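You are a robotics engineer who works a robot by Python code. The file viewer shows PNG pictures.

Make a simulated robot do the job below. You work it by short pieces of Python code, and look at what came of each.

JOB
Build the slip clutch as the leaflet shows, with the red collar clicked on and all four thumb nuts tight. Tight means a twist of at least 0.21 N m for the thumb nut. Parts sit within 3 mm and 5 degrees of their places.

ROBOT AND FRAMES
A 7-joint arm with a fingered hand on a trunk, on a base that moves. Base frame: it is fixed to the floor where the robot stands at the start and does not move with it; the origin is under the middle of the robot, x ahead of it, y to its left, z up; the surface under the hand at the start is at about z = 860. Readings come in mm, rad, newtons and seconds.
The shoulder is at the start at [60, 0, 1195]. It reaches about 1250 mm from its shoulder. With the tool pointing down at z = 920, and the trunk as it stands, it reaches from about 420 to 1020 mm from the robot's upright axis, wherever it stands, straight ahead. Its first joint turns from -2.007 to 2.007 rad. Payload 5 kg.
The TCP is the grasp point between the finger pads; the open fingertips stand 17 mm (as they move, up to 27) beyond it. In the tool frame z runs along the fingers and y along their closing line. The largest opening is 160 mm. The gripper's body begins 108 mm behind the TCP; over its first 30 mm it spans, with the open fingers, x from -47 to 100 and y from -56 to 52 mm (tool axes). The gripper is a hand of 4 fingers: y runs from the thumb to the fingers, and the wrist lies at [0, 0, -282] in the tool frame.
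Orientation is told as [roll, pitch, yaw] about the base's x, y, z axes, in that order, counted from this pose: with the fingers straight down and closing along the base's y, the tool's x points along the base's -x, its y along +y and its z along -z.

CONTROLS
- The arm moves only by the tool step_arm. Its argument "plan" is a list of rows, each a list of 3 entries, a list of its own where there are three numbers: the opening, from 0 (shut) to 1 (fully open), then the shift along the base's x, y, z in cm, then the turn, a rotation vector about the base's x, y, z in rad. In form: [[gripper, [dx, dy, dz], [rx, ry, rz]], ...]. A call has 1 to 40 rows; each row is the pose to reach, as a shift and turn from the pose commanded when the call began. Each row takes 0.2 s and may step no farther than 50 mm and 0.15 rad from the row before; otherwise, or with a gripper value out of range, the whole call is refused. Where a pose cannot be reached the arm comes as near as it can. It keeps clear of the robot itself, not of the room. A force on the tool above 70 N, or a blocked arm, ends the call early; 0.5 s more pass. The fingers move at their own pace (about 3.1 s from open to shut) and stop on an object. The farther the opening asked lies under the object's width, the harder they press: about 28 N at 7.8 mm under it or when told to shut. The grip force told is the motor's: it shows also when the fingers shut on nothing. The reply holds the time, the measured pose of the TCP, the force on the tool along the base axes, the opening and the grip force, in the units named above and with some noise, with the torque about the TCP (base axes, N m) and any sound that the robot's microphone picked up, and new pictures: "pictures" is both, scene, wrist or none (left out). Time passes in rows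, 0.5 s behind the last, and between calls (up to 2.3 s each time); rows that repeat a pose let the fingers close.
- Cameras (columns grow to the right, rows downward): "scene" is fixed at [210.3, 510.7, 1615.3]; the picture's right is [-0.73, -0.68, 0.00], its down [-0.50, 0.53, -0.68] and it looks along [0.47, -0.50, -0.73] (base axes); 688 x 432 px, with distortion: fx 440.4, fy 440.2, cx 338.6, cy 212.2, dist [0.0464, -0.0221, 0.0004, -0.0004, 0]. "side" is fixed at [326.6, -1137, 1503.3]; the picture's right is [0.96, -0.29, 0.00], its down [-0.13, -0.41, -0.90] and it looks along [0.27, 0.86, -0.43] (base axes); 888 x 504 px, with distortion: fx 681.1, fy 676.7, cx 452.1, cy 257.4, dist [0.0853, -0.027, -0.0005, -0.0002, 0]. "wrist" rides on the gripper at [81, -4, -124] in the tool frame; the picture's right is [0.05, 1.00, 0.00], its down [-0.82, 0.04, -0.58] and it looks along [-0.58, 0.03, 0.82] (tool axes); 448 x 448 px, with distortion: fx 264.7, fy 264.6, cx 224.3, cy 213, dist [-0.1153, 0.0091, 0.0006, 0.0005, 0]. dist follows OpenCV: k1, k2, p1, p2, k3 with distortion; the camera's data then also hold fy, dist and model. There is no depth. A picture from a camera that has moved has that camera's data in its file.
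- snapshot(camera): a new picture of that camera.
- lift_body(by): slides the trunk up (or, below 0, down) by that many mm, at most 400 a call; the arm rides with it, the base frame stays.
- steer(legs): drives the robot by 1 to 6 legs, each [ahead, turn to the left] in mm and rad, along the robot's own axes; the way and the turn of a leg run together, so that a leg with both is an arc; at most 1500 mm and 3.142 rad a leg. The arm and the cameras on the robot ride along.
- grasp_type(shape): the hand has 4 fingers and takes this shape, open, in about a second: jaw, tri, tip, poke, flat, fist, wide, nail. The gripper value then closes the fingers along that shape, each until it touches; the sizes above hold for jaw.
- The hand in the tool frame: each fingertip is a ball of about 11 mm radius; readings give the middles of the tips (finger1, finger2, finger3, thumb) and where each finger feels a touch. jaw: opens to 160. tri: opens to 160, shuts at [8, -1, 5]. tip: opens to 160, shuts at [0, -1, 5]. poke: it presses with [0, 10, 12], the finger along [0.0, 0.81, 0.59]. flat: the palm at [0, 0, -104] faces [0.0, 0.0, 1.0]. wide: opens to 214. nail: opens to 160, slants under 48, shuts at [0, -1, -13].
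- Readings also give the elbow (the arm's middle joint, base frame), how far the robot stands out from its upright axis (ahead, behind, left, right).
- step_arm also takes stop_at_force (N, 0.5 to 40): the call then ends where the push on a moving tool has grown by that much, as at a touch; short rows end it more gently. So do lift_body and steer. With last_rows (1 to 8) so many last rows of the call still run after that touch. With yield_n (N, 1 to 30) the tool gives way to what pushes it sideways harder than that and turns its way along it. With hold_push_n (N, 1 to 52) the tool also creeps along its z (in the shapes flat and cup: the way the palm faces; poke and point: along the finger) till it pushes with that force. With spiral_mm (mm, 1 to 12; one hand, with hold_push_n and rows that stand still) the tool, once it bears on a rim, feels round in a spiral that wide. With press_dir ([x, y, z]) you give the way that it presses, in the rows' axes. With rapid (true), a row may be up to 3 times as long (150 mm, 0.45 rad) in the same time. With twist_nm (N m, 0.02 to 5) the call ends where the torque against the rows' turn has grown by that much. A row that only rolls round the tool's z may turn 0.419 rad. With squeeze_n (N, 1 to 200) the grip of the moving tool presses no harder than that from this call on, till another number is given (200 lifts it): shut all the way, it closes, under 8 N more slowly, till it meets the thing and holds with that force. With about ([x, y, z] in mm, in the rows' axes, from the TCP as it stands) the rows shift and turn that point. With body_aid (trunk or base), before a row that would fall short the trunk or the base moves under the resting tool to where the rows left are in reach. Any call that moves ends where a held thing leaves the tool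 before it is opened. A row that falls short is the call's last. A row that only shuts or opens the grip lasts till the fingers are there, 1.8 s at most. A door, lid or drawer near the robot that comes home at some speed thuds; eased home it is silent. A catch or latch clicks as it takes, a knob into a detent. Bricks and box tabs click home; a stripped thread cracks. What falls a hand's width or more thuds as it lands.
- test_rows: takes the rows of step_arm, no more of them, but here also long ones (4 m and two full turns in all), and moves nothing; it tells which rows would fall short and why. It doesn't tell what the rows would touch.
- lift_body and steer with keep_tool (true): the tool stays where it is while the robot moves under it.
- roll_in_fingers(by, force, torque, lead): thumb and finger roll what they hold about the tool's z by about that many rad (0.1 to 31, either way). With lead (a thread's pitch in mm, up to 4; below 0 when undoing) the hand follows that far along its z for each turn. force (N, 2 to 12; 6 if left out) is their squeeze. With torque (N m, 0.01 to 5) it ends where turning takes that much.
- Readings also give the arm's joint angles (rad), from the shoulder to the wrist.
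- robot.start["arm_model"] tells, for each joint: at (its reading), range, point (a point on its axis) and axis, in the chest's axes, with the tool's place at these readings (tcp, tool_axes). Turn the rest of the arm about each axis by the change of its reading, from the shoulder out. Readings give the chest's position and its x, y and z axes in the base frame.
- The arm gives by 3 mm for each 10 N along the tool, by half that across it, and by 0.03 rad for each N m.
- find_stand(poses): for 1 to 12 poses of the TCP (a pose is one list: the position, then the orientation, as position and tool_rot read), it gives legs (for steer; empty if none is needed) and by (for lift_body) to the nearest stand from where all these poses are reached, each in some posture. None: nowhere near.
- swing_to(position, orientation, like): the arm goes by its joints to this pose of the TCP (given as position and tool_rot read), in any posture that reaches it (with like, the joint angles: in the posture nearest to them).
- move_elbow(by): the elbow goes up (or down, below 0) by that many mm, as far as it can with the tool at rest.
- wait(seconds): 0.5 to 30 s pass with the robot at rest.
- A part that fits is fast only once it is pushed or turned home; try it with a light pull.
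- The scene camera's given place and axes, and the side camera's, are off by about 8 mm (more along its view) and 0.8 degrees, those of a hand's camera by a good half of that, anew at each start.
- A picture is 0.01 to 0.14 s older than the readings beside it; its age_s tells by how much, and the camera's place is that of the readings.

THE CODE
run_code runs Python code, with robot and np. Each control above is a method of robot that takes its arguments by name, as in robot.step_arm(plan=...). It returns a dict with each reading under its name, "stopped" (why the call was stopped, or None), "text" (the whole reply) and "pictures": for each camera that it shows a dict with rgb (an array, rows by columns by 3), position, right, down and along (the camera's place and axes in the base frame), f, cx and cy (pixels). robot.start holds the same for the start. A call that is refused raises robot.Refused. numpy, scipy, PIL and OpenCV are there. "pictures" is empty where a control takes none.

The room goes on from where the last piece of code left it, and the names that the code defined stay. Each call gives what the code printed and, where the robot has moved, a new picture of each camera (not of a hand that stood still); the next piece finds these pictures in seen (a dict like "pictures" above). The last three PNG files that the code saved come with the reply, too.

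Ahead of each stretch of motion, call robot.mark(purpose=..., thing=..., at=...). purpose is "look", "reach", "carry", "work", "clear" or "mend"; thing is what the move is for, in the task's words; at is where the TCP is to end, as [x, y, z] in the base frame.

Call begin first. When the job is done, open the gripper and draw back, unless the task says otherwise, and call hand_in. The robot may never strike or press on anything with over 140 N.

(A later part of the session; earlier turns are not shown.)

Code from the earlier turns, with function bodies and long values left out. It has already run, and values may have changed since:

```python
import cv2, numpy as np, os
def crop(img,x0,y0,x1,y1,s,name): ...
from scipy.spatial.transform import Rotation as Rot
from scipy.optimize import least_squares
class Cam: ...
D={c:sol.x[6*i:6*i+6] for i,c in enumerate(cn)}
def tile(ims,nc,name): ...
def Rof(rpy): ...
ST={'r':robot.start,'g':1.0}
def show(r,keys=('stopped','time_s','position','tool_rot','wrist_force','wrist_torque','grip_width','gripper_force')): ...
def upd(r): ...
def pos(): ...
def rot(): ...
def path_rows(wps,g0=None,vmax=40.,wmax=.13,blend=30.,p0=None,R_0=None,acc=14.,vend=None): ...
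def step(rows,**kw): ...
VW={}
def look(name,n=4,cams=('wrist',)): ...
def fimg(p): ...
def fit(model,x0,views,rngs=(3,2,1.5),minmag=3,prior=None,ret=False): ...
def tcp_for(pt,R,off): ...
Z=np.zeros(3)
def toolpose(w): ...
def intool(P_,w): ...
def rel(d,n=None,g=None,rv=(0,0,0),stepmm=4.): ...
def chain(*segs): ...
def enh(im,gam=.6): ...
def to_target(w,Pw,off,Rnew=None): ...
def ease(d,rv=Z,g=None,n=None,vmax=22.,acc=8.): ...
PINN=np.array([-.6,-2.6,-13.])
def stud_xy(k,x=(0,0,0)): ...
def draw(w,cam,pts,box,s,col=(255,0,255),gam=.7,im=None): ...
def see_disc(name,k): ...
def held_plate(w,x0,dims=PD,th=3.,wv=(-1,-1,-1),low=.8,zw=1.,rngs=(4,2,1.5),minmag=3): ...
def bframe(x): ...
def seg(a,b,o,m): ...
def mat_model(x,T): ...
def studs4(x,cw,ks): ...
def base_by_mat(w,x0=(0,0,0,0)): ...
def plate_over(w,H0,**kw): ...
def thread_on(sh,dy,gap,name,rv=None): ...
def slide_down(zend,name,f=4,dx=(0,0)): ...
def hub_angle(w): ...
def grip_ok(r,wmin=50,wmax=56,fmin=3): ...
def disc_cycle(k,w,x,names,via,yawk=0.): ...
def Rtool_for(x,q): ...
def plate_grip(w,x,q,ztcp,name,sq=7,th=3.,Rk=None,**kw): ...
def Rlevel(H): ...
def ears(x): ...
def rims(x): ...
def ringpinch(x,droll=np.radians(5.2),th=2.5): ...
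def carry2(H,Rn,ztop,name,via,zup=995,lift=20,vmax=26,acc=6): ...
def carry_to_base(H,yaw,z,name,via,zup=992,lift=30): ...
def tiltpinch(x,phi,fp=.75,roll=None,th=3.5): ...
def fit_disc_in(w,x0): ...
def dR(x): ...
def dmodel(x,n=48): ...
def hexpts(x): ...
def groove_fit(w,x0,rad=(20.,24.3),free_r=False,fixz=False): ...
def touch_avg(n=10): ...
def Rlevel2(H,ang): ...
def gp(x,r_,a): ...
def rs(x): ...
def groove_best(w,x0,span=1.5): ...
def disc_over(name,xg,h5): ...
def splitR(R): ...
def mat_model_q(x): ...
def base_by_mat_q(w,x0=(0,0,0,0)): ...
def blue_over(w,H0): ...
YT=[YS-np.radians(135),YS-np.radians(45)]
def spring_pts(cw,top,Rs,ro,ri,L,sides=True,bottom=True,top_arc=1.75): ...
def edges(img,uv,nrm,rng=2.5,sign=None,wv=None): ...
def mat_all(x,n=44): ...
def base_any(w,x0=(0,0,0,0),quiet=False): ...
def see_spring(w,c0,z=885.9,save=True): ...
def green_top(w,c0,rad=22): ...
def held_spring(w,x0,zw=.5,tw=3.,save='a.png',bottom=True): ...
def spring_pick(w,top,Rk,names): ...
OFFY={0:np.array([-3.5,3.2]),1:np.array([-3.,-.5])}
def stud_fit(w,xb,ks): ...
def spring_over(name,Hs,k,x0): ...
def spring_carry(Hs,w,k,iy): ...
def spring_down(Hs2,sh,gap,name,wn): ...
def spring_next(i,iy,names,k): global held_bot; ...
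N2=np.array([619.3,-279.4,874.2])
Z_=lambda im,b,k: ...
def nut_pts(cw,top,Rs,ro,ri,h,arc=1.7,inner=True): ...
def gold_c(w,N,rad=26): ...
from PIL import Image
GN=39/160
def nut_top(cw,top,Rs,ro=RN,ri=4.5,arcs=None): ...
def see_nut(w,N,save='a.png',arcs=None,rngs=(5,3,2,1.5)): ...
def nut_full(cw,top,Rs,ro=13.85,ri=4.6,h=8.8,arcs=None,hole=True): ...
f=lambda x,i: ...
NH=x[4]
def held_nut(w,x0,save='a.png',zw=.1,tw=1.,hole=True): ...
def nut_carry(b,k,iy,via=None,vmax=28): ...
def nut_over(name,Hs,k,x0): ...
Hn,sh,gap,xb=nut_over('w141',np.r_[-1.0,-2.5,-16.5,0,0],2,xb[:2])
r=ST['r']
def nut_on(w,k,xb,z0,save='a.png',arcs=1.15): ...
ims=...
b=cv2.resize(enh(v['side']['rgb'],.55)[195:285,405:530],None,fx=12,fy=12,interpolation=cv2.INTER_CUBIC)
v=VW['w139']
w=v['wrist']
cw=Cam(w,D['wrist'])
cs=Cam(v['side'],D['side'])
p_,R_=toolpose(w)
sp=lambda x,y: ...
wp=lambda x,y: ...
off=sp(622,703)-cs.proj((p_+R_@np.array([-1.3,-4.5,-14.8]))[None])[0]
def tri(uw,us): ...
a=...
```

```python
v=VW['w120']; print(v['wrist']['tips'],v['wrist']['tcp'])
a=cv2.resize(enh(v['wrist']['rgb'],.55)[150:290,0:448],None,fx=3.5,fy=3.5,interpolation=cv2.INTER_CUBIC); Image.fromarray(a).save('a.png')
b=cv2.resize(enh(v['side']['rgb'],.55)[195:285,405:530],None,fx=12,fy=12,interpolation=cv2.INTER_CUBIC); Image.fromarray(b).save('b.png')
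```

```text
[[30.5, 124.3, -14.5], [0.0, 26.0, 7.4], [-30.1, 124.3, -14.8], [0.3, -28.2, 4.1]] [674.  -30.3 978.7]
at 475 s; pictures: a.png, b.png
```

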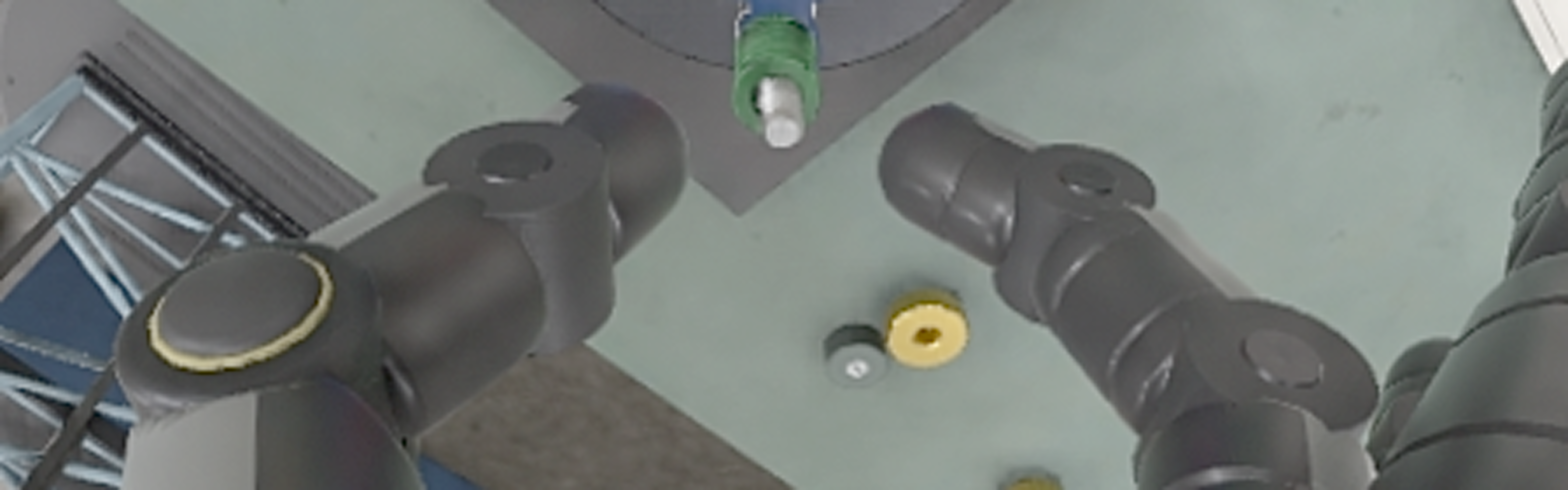

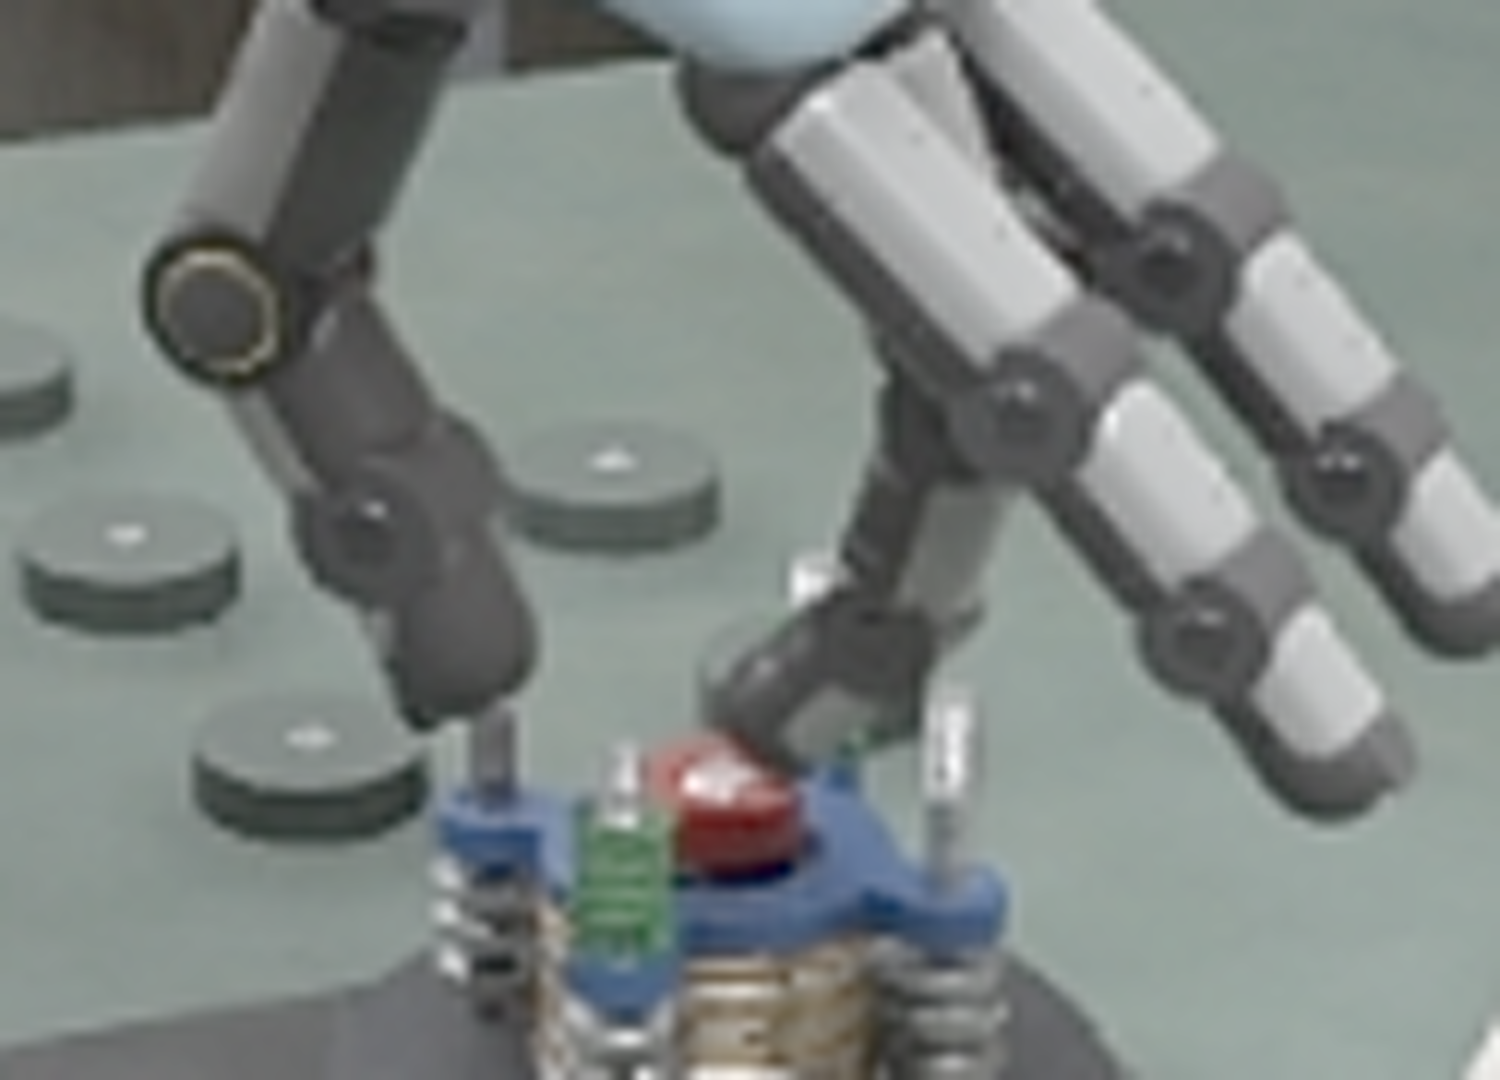

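```python
v=VW['w120']; w=v['wrist']; cw=Cam(w,D['wrist']); cs=Cam(v['side'],D['side']); p_,R_=toolpose(w)
print('thumb DIP',tri(wp(513,163),sp(365,530)))
print('finger DIP',tri(wp(1088,180),sp(872,652)))
print('thumb PIP',tri(wp(240,310),sp(215,310)))
print('spare DIP/PIP side only')
for nm,q in (('PIP',(1020,415)),('DIP',(1205,638)),('tip',(1335,765))):
    xx=-41 if nm!='tip' else -30
    s=least_squares(lambda x:cs.proj((p_+R_@np.array([xx-1,x[0],x[1]]))[None])[0]+off-sp(*q),[100,-20]); print(nm,s.x)
v=VW['w139']; w=v['wrist']; cw=Cam(w,D['wrist']); cs=Cam(v['side'],D['side']); p_,R_=toolpose(w)
for nm,q in (('PIP',(1000,628)),('DIP',(1092,875)),('tip',(1152,1010))):
    xx=-41 if nm!='tip' else -30
    s=least_squares(lambda x:cs.proj((p_+R_@np.array([xx-1,x[0],x[1]]))[None])[0]+off-sp(*q),[100,-20]); print('squeezed',nm,s.x)
```

```text
thumb DIP (array([ 12.44, -41.36, -17.37]), array([-0.74, -0.31,  1.03, -0.01]))
finger DIP (array([ 10.33,  42.81, -10.49]), array([-1.44, -1.9 ,  2.1 , -1.77]))
thumb PIP (array([ 11.31, -66.24, -49.8 ]), array([-0.76,  0.04,  1.1 ,  0.56]))
spare DIP/PIP side only
PIP [ 76.89 -65.27]
DIP [105.48 -34.52]
tip [121.87 -12.19]
squeezed PIP [ 72.6  -58.45]
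squeezed DIP [ 88.01 -21.12]
squeezed tip [94.29  5.14]
at 475 s; pictures: none, as the robot has not moved
```

```python
ST['g']=52.9/160
Rk=Rof([0,0,YT[0]]); top=N2+np.r_[OFFY[0],0]; tc=tcp_for([top[0],top[1],872],Rk,PINN); p=pos()
robot.mark(purpose='clear',thing='thumb nut',at=[p[0],p[1],985])
robot.mark(purpose='reach',thing='thumb nut',at=list(tc))
y0=ST['r']['tool_rot'][2]
wps=[([p[0],p[1],985],None,ST['g']),([p[0]-20,p[1]-110,992],Rof([0,0,y0+1.7]),GN),([tc[0]+2,tc[1]+10,940],Rk,GN),(tc+[0,0,36],Rk,GN)]
rows=path_rows(wps,blend=30,vmax=40,wmax=.145); print(len(rows),rows[-1],rows[len(rows)//2])
t=robot.test_rows(plan=[[float(g),[float(x) for x in a],[float(x) for x in b]] for g,a,b in rows]); print(t['text'])
assert rows[-1][2][2]>2.5 and 'every row' in t['text']
r=step(rows); show(r)
r=upd(robot.wait(seconds=.5)); show(r); print(r['fingertips'],r['joint angles'])
w=look('w142',4,('wrist',))['wrist']
n2=see_nut(w,gold_c(w,top))
```

```text
25 [0.24375, [np.float64(-5.332439123479946), np.float64(-24.681510616602104), np.float64(-6.339999999999998)], [np.float64(-0.004650417024967708), np.float64(-0.006058047738120165), np.float64(3.051781541711428)]] [0.24769997943016406, [np.float64(-1.9157510999714447), np.float64(-10.526926136520153), np.float64(3.3170739473563082)], [np.float64(-0.005242965849292549), np.float64(-0.0012946723060422388), np.float64(1.6255869459683105)]]
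every row is in reach
fingertips at the last pose, as now bent (base frame): [[733.0, -334.0, 910.0], [647.0, -301.0, 903.0], [693.0, -379.0, 908.0], [589.0, -252.0, 905.0]]
{'stopped': None, 'time_s': 480.6, 'position': [619.9, -277.1, 895.5], 'tool_rot': [0.0, 0.0, -2.268], 'wrist_force': [0.2, 0.0, 0.6], 'wrist_torque': [-0.01, -0.01, 0.01], 'grip_width': 39.8, 'gripper_force': 0.1}
{'stopped': None, 'time_s': 481.1, 'position': [619.9, -276.8, 895.8], 'tool_rot': [0.002, 0.0, -2.268], 'wrist_force': [-0.3, -0.1, 0.2], 'wrist_torque': [-0.02, 0.0, -0.01], 'grip_width': 39.8, 'gripper_force': 0.1}
[[29.9, 125.1, -14.7], [-0.3, 31.1, -12.0], [-30.2, 122.1, -12.3], [-0.5, -32.9, -14.2]] [0.29, 0.703, -0.215, 1.916, 0.269, 0.548, 0.012]
nut [ 615.69 -276.27   13.76    4.77] 0.12 63 in tool [-3.32 -2.74 20.61]
at 481 s; pictures: scene, wrist, side, a.png
```

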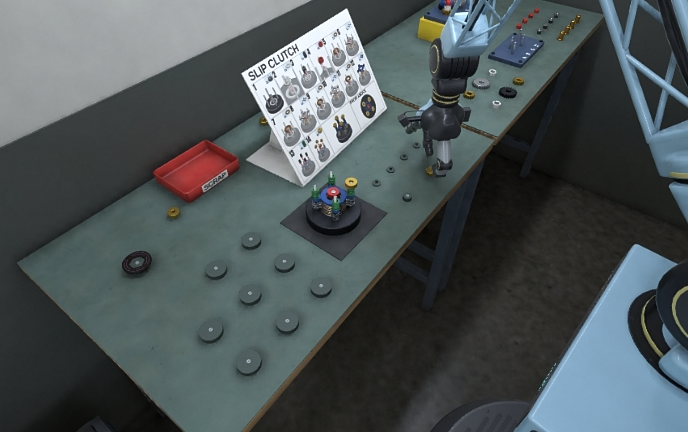

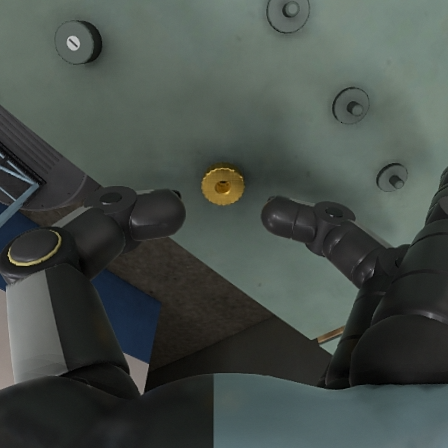

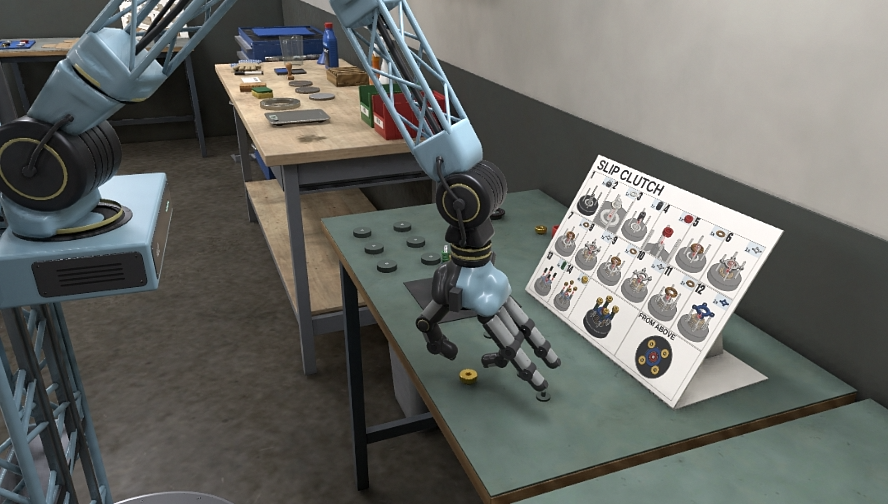

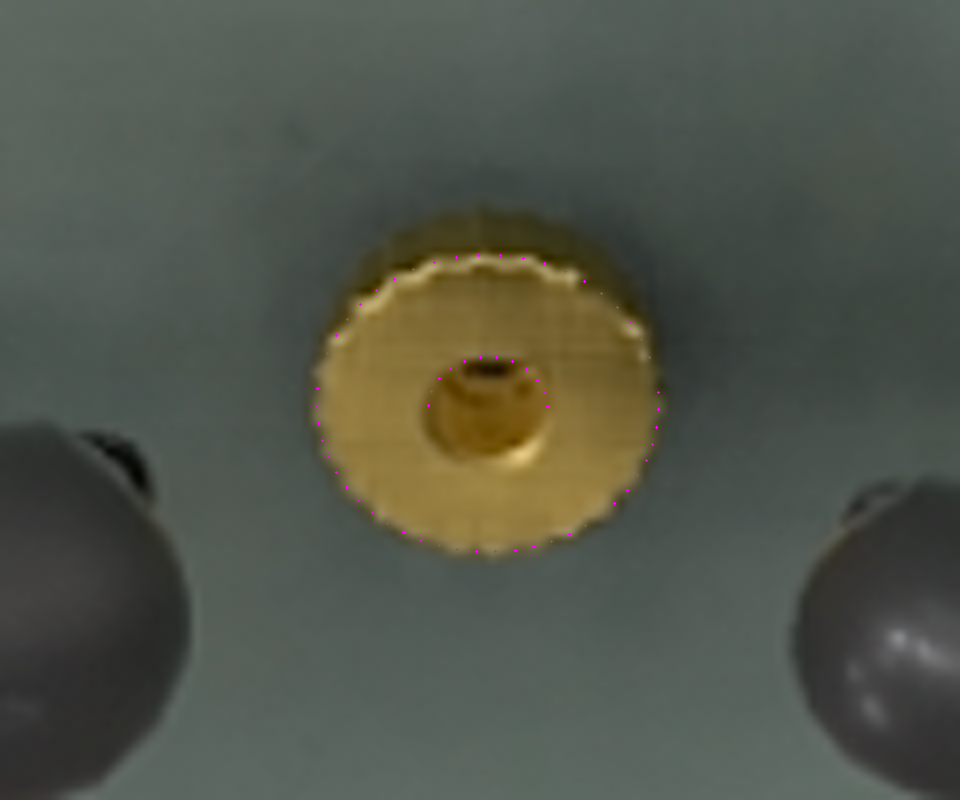

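```python
PN=np.array([-.8,-2.9,-13.])
def nut_pick(w,n,Rk,names):
    d,rv=to_target(w,n,np.r_[PN[:2],-11.0],Rk); print('move',d)
    r=step(ease(d,rv,acc=6,vmax=12),stop_at_force=4); show(r); assert not r['stopped']
    w=look(names[0],4,('wrist',))['wrist']; nb=see_nut(w,n,None)
    p_,R_=toolpose(w); e=intool(nb,w)-PN; e[2]=0; assert np.abs(e).max()<3.5
    d=R_@e if (abs(e[0])>.5 or abs(e[1])>1.2) else np.zeros(3)
    r=step([[GN,np.r_[d[:2],-1.5]/10,Z],[GN,np.r_[d[:2],-2.5]/10,Z],[GN,np.r_[d[:2],-2.5]/10,Z]],hold_push_n=3); show(r); print(r.get('touch'))
    r=step([[0,Z,Z]]*4,hold_push_n=3,squeeze_n=7); show(r); print(r['fingertips'],r.get('touch'))
    w=look(names[1],4,('wrist',))['wrist']; nc=see_nut(w,nb,'b.png',arcs=1.1); grip_ok(r,19,26)
    assert abs(intool(nc,w)[0]+1.3)<2.2
    return w
def nut_lift(k,name):
    robot.mark(purpose='carry',thing='thumb nut',at=[*stud_xy(k),954])
    r=step(rel([0,0,32],4,g=0)); show(r); print(r['fingertips'],r.get('touch'))
    w=look(name,5,('wrist',))['wrist']
    return w,held_nut(w,np.r_[-.9,-3.8,-15.8,0,0])
w=nut_pick(w,n2,Rk,['w143','w144'])
w,(Hn,bot,Rs,pts)=nut_lift(0,'w145')
```

```text
move [ -1.49  -2.03 -31.61]
{'stopped': None, 'time_s': 482.8, 'position': [617.3, -278.7, 863.0], 'tool_rot': [0.0, 0.0, -2.268], 'wrist_force': [0.2, 0.1, -0.6], 'wrist_torque': [-0.01, 0.0, -0.02], 'grip_width': 39.8, 'gripper_force': 0.1}
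nut [ 615.4  -277.78   13.91    5.07] 0.16 59 in tool [ -1.24  -2.48 -11.06]
{'stopped': None, 'time_s': 483.8, 'position': [618.0, -278.7, 857.6], 'tool_rot': [0.0, 0.0, -2.268], 'wrist_force': [-0.2, 1.3, 2.5], 'wrist_torque': [0.04, 0.05, -0.02], 'grip_width': 39.7, 'gripper_force': 0.1}
[None, [-0.2, 24.0, -1.4], None, [0.3, -32.9, -1.1]]
{'stopped': None, 'time_s': 485.1, 'position': [617.3, -278.9, 857.9], 'tool_rot': [0.0, 0.0, -2.268], 'wrist_force': [0.1, 0.6, 2.3], 'wrist_torque': [-0.14, -0.11, 0.0], 'grip_width': 24.9, 'gripper_force': 7.1}
[[30.4, 121.3, -12.8], [0.2, 21.1, -11.9], [-29.6, 120.8, -11.6], [0.2, -27.4, -14.5]] [[29.5, 121.3, -2.0], [0.4, 13.6, -12.3], [-30.9, 120.8, -2.1], [-1.0, -18.0, -11.6]]
nut [ 615.72 -275.75   13.76    3.16] 0.17 53 in tool [  0.    -3.41 -17.05]
{'stopped': None, 'time_s': 486.4, 'position': [617.8, -278.9, 889.0], 'tool_rot': [0.002, 0.0, -2.268], 'wrist_force': [0.3, -0.8, -0.9], 'wrist_torque': [-0.01, -0.01, 0.02], 'grip_width': 21.7, 'gripper_force': 6.9}
[[29.6, 101.8, 1.1], [0.1, 21.1, -10.7], [-29.7, 97.8, 4.0], [0.1, -26.4, -14.2]] [None, [0.9, 12.6, -11.8], None, [-0.6, -15.5, -13.2]]
held nut [ -0.63  -3.53 -15.73] [-1.1  -0.37] 0.15 75 bottom in tool [-0.72 -3.8  -1.73] axis [ 0.97 -0.37]
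at 486 s; pictures: scene, wrist, side, b.png, a.png
```

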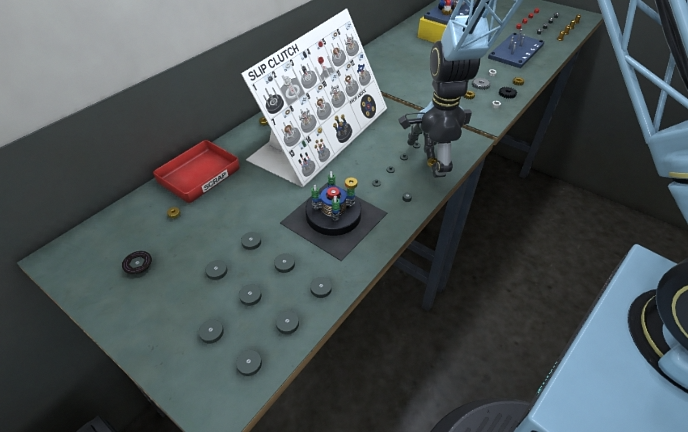

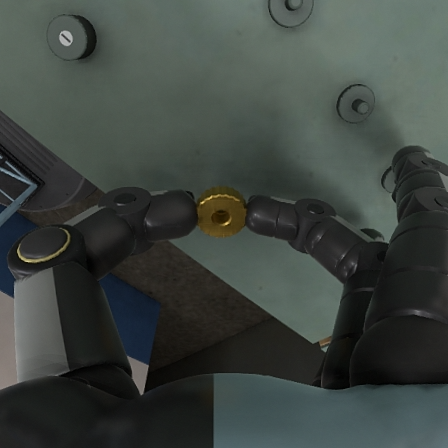

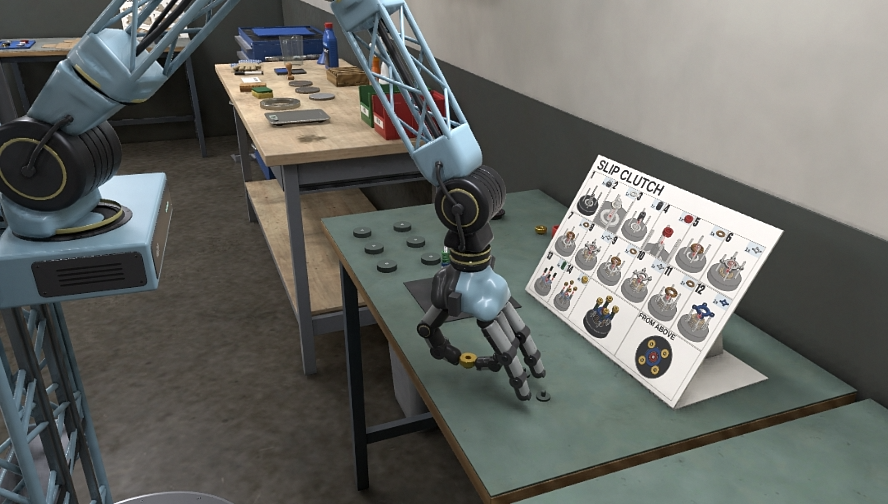

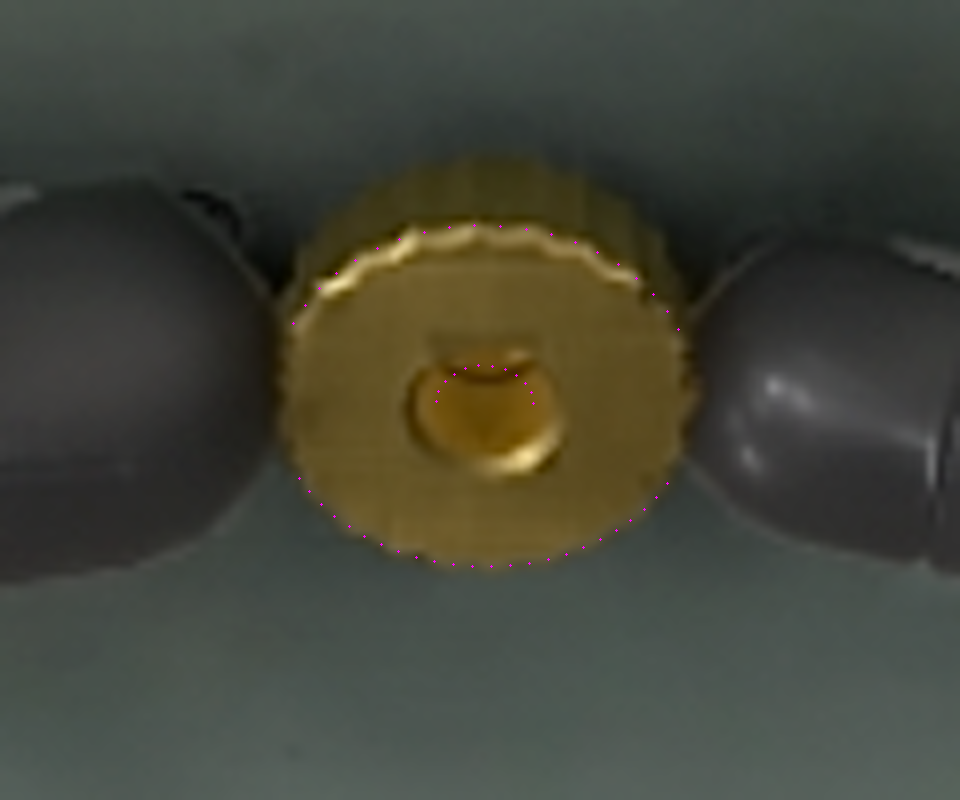

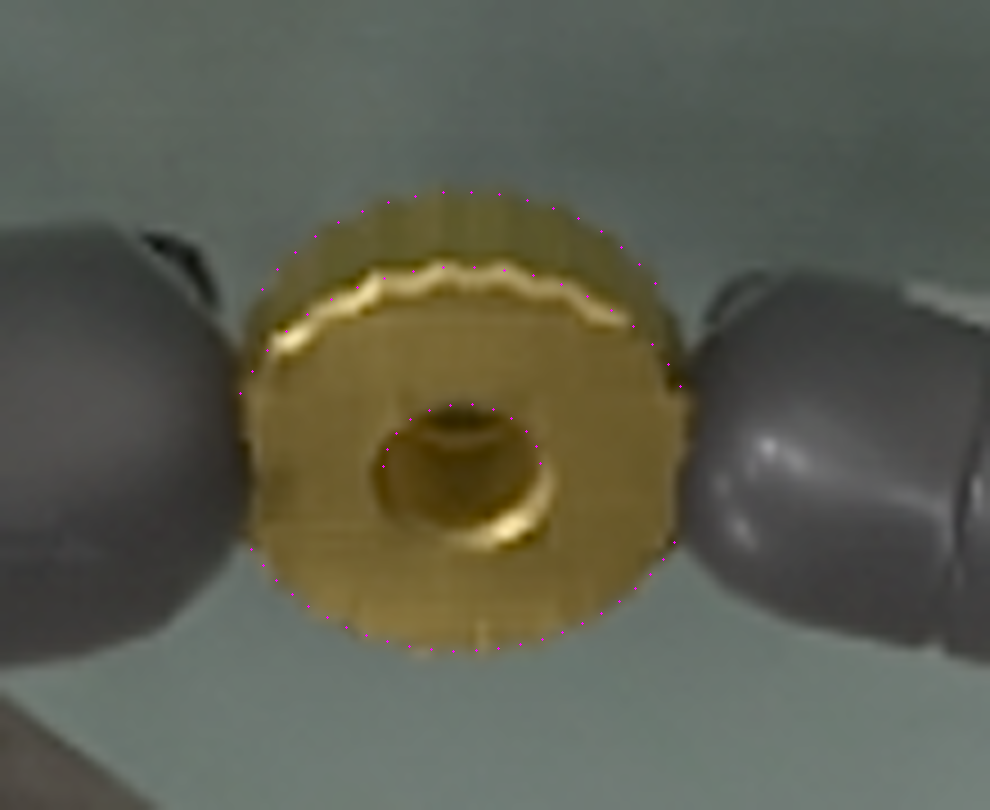

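```python
p=pos()
nut_carry(intool(bot,w),0,0,via=[([p[0]+15,p[1]+40,955],None,0),([690,-90,997],None,0)])
Hn,sh,gap,xb=nut_over('w146',Hn,0,OFFY[0])
stud_fit(VW['w146']['wrist'],xb,[1,3])
```

```text
{'stopped': None, 'time_s': 490.8, 'position': [727.2, 30.7, 964.8], 'tool_rot': [-0.006, 0.007, -2.277], 'wrist_force': [0.2, -0.5, -0.4], 'wrist_torque': [0.0, 0.0, 0.03], 'grip_width': 21.9, 'gripper_force': 6.8}
[[29.9, 94.9, 5.1], [-0.1, 20.6, -12.2], [-29.8, 94.0, 4.2], [0.1, -26.4, -14.2]] [None, [0.8, 11.7, -12.0], None, [-0.2, -16.2, -13.5]]
mat [-4.57  2.25  1.01] 0.08 0.14 86 [18 12 16 39]
held nut [ -0.74  -3.85 -15.59] [-0.07 -0.76] 0.21 59 bottom in tool [-0.93 -3.87 -1.6 ] axis [ 0.64 -0.06]
shift [-0.53 -0.5 ] in tool [-0.73 -0.08] gap 4.0
studs [1, 3] [1.04 0.31] 0.19 28
at 491 s; pictures: scene, wrist, side, a.png, b.png
```

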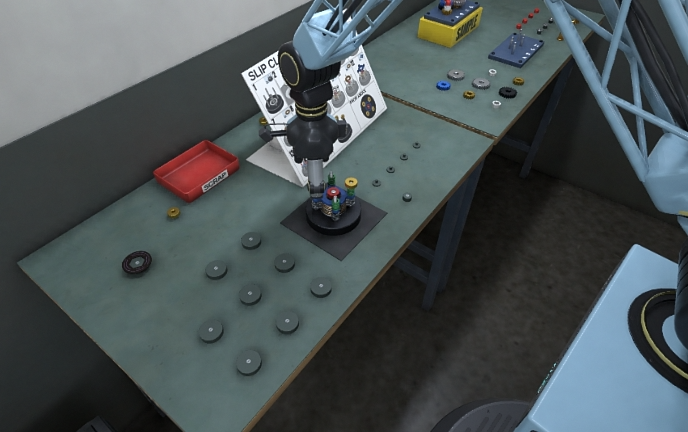

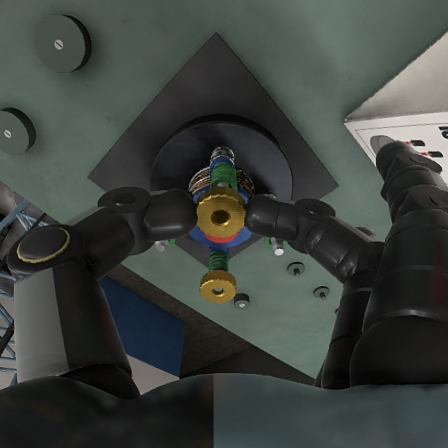

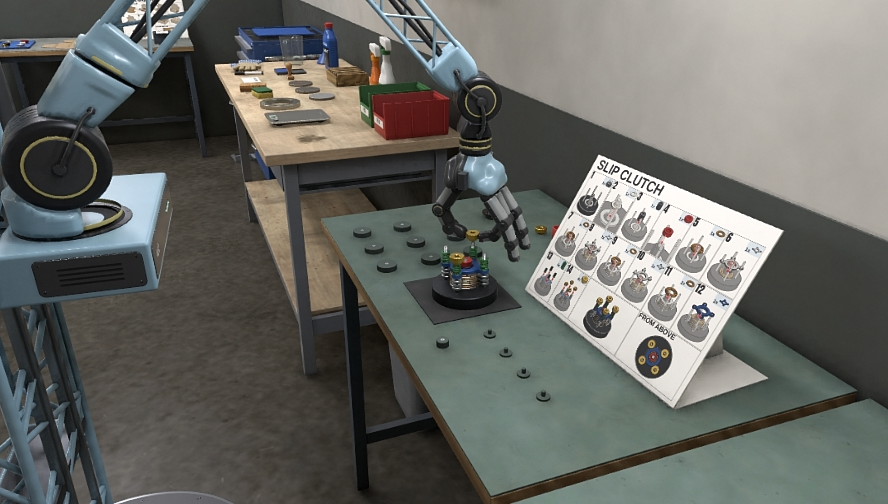

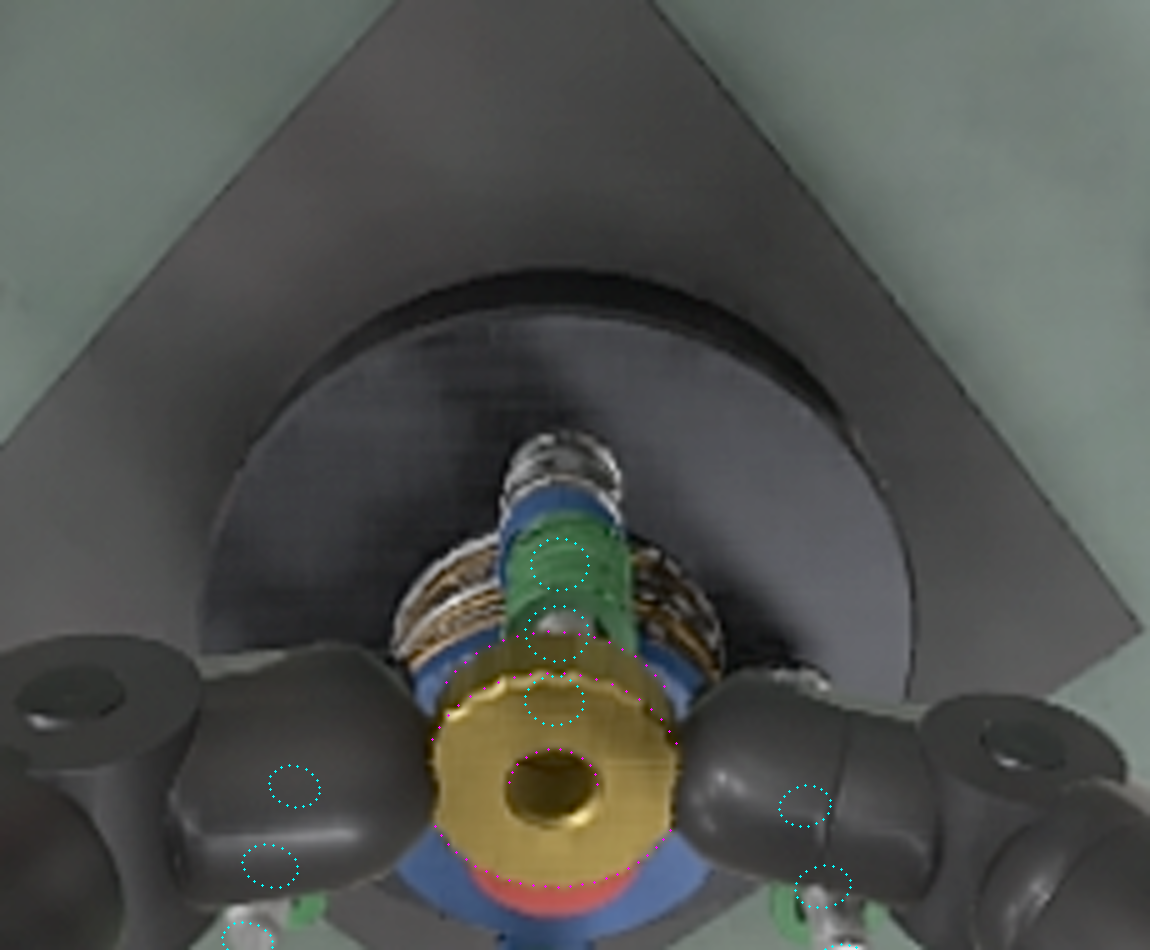

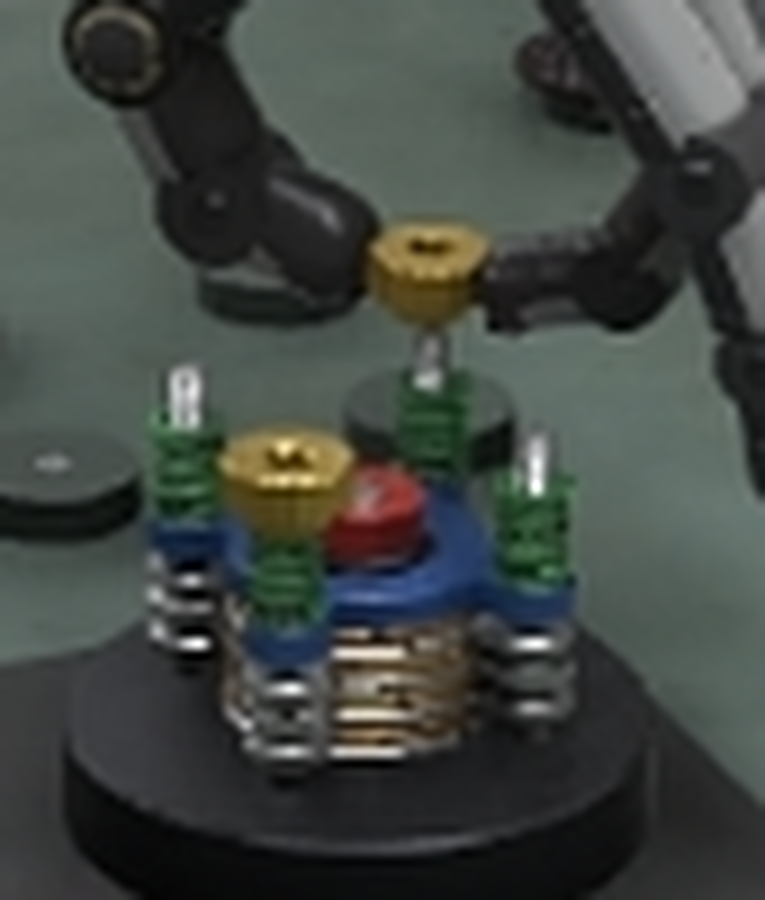

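```python
def nut_down(sh,gap,k,xb,name):
    rows=chain(rel(np.r_[sh,-(gap-1.8)],2),rel([0,0,-9.5],6))
    r=step(rows,stop_at_force=3); show(r); print(r['fingertips'],r.get('touch'),r.get('heard'))
    v=look(name,5,('wrist','side')); w=v['wrist']; xb=base_any(w,xb)
    x,bot,Rs,pts=held_nut(w,np.r_[-1,-3.8,-15.2,0,0],zw=.5,tw=1.); print('nut top',round(bot[2]+14-xb[3],1),'off',bot[:2]-stud_xy(k,xb))
    crop(v['side']['rgb'],425,205,510,305,9,'b.png'); return xb
xb=nut_down(sh+np.array([.7,0]),gap,0,xb,'w147')
```

```text
{'stopped': "stopped in row 8: the force on the tool changed by as much as was asked; the commanded pose now lies on the row's line, as far along as the tool got", 'time_s': 493.4, 'position': [727.0, 29.6, 953.5], 'tool_rot': [-0.008, 0.007, -2.278], 'wrist_force': [-1.5, -2.5, -0.2], 'wrist_torque': [0.0, -0.03, -0.02], 'grip_width': 21.9, 'gripper_force': 6.5}
[[29.9, 94.9, 5.1], [-0.1, 20.6, -12.2], [-29.8, 94.0, 4.2], [0.1, -26.4, -14.2]] [None, [-0.1, 11.9, -11.6], None, [-1.1, -16.1, -13.6]] None
mat [-3.41  4.07  0.6 ] 0.06 0.11 98 [19 20 17 44]
held nut [ -1.33  -3.97 -15.37] [ 0.42 -0.73] 0.18 71 bottom in tool [-1.51 -3.87 -1.38] axis [0.11 0.26]
nut top 968.0 off [ 0.51 -0.32]
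at 493 s; pictures: scene, wrist, side, a.png, b.png
```

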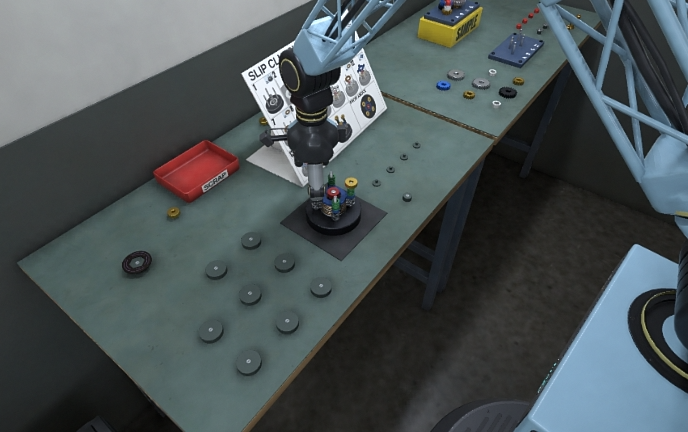

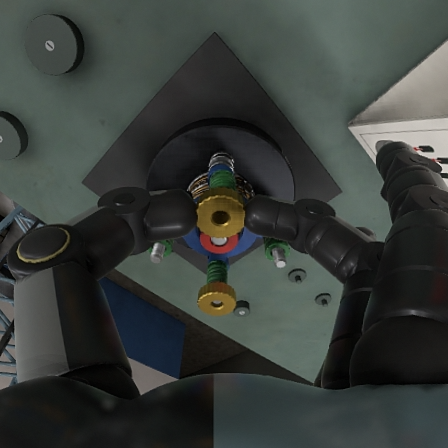

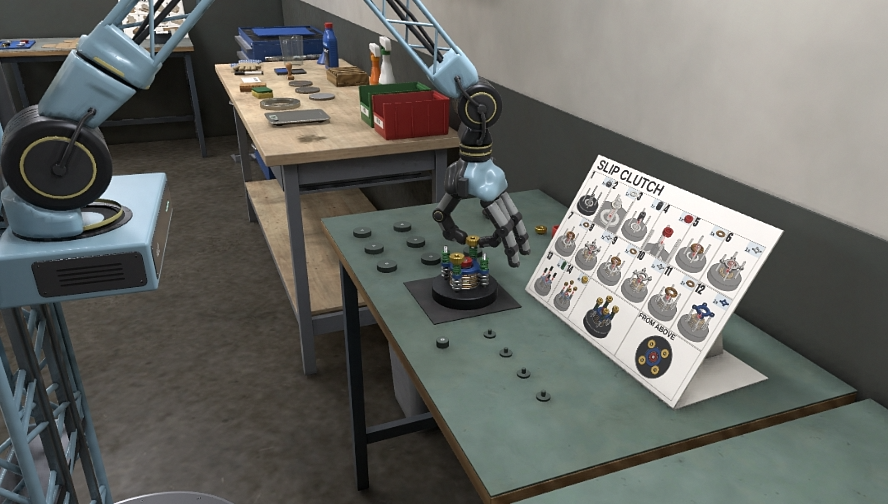

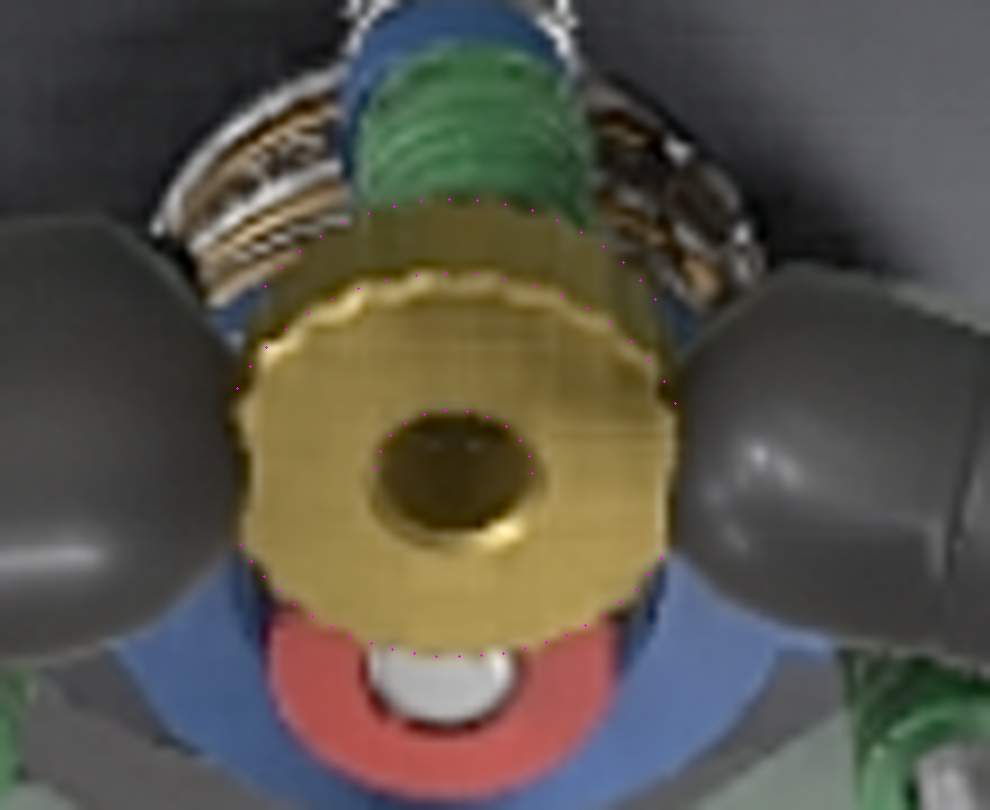

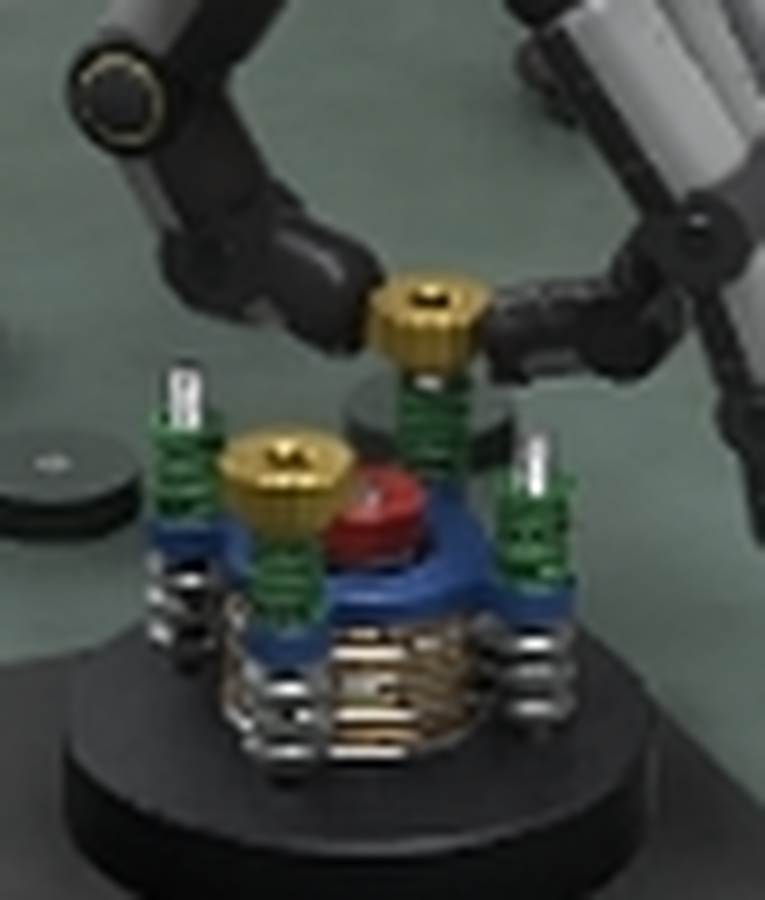

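```python
LB=np.array([824,-19,860.]); LT=np.array([969,1,1123.]); LR=np.array([889,-437,860.])
def leaf_d(P):
    u=LR-LB; v=LT-LB; A=np.c_[u,v]; c=np.clip(np.linalg.lstsq(A,(P-LB).T,rcond=None)[0],0,1); return np.linalg.norm(P-LB-(A@c).T,axis=1)
HP=np.array([[30,124,-14],[-30,124,-14],[30,105,-35],[-30,105,-35],[30,95,4],[-30,95,4],[0,93,6]],float)
for k,ys in ((0,(-130,50)),(3,(-220,-40))):
    for z in (964,972,998):
        m=min((leaf_d(np.r_[stud_xy(k),z]+HP@Rof([0,0,np.radians(y)]).T).min()-11,y) for y in np.arange(ys[0],ys[1]+1,5)); print(k,z,np.round(m,1))
print(ST['r']['joint angles'],ST['r'].get("joints allow a turn about the tool's z of"))
```

```text
0 964 [ 23.2 -90. ]
0 972 [ 26.9 -90. ]
0 998 [ 38.9 -90. ]
3 964 [ 15.4 -70. ]
3 972 [ 19.3 -70. ]
3 998 [ 31.9 -70. ]
[-0.211, 0.674, -0.227, 1.791, 0.234, 0.703, 0.559] [3.142, -4.538]
at 493 s; pictures: none, as the robot has not moved
```

```python
p=pos()
robot.mark(purpose='clear',thing='thumb nut',at=[p[0],p[1],996])
r=step([[34/160,Z,Z]]+ease([0,0,42],g=GN,vmax=16,acc=7)); show(r)
robot.mark(purpose='reach',thing='thumb nut',at=[p[0],p[1],970])
r=upd(robot.grasp_type(shape='tip')); ST['g']=1.0; show(r)
GT=36/160
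def roll(a,g,n,base=0.,sh=Z,ramp=True):
    v=np.ones(n)
    if ramp and n>3: v[0]=v[-1]=.55
    s=np.cumsum(v)/v.sum()
    return [[g,np.array(sh,float),np.array([0,0,base+a*t])] for t in s]
R1=rot(); tilt=Rot.from_matrix(Rof([0,0,ST['r']['tool_rot'][2]])@R1.T).as_rotvec(); print('tilt',tilt)
rows=roll(3.12,GT,12); rows+=[[GT,np.array([0,0,-z])/10,rows[-1][2]] for z in (5,13,18)]
t=robot.test_rows(plan=[[float(g),[float(x) for x in a],[float(x) for x in b]] for g,a,b in rows]); print(t['text'])
r=step(rows); show(r); print(r['fingertips'],r['joint angles'])
v=look('w148',5,('wrist','side')); w=v['wrist']; xb=base_any(w,(1,3,0,0)); x=nut_on(w,0,xb,968,arcs=1.6)
```

```text
{'stopped': None, 'time_s': 495.7, 'position': [727.3, 29.9, 994.5], 'tool_rot': [-0.005, 0.0, -2.279], 'wrist_force': [-0.3, -0.3, -0.6], 'wrist_torque': [0.05, 0.03, -0.01], 'grip_width': 37.7, 'gripper_force': 0.0}
{'stopped': None, 'time_s': 496.6, 'position': [727.3, 29.9, 994.3], 'tool_rot': [-0.005, 0.0, -2.279], 'wrist_force': [-0.5, 0.0, 0.0], 'wrist_torque': [-0.03, 0.01, 0.0], 'grip_width': 159.7, 'gripper_force': 0.1}
tilt [-0. -0.  0.]
every row is in reach
fingertips at the last pose, as now bent (base frame): [[614.0, 90.0, 992.0], [660.0, 89.0, 970.0], [656.0, 132.0, 989.0], [794.0, -30.0, 973.0]]
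{'stopped': None, 'time_s': 500.1, 'position': [727.5, 29.3, 975.7], 'tool_rot': [-0.005, 0.001, 0.849], 'wrist_force': [1.2, -0.4, 0.1], 'wrist_torque': [0.02, 0.03, 0.01], 'grip_width': 36.9, 'gripper_force': 0.0}
[[30.2, 123.5, -11.9], [0.4, 28.4, 6.6], [-29.8, 125.1, -14.9], [0.2, -30.3, 4.3]] [0.33, 0.689, 0.51, 1.784, -0.463, 0.785, -2.004]
mat [ 1.37  2.   -0.72] 0.09 0.08 97 [23 21 22 30]
nut top 967.87 off [ 0.25 -0.06] 0.21 63 in tool [-1.07 -0.37  8.82]
at 500 s; pictures: scene, wrist, side, a.png
```

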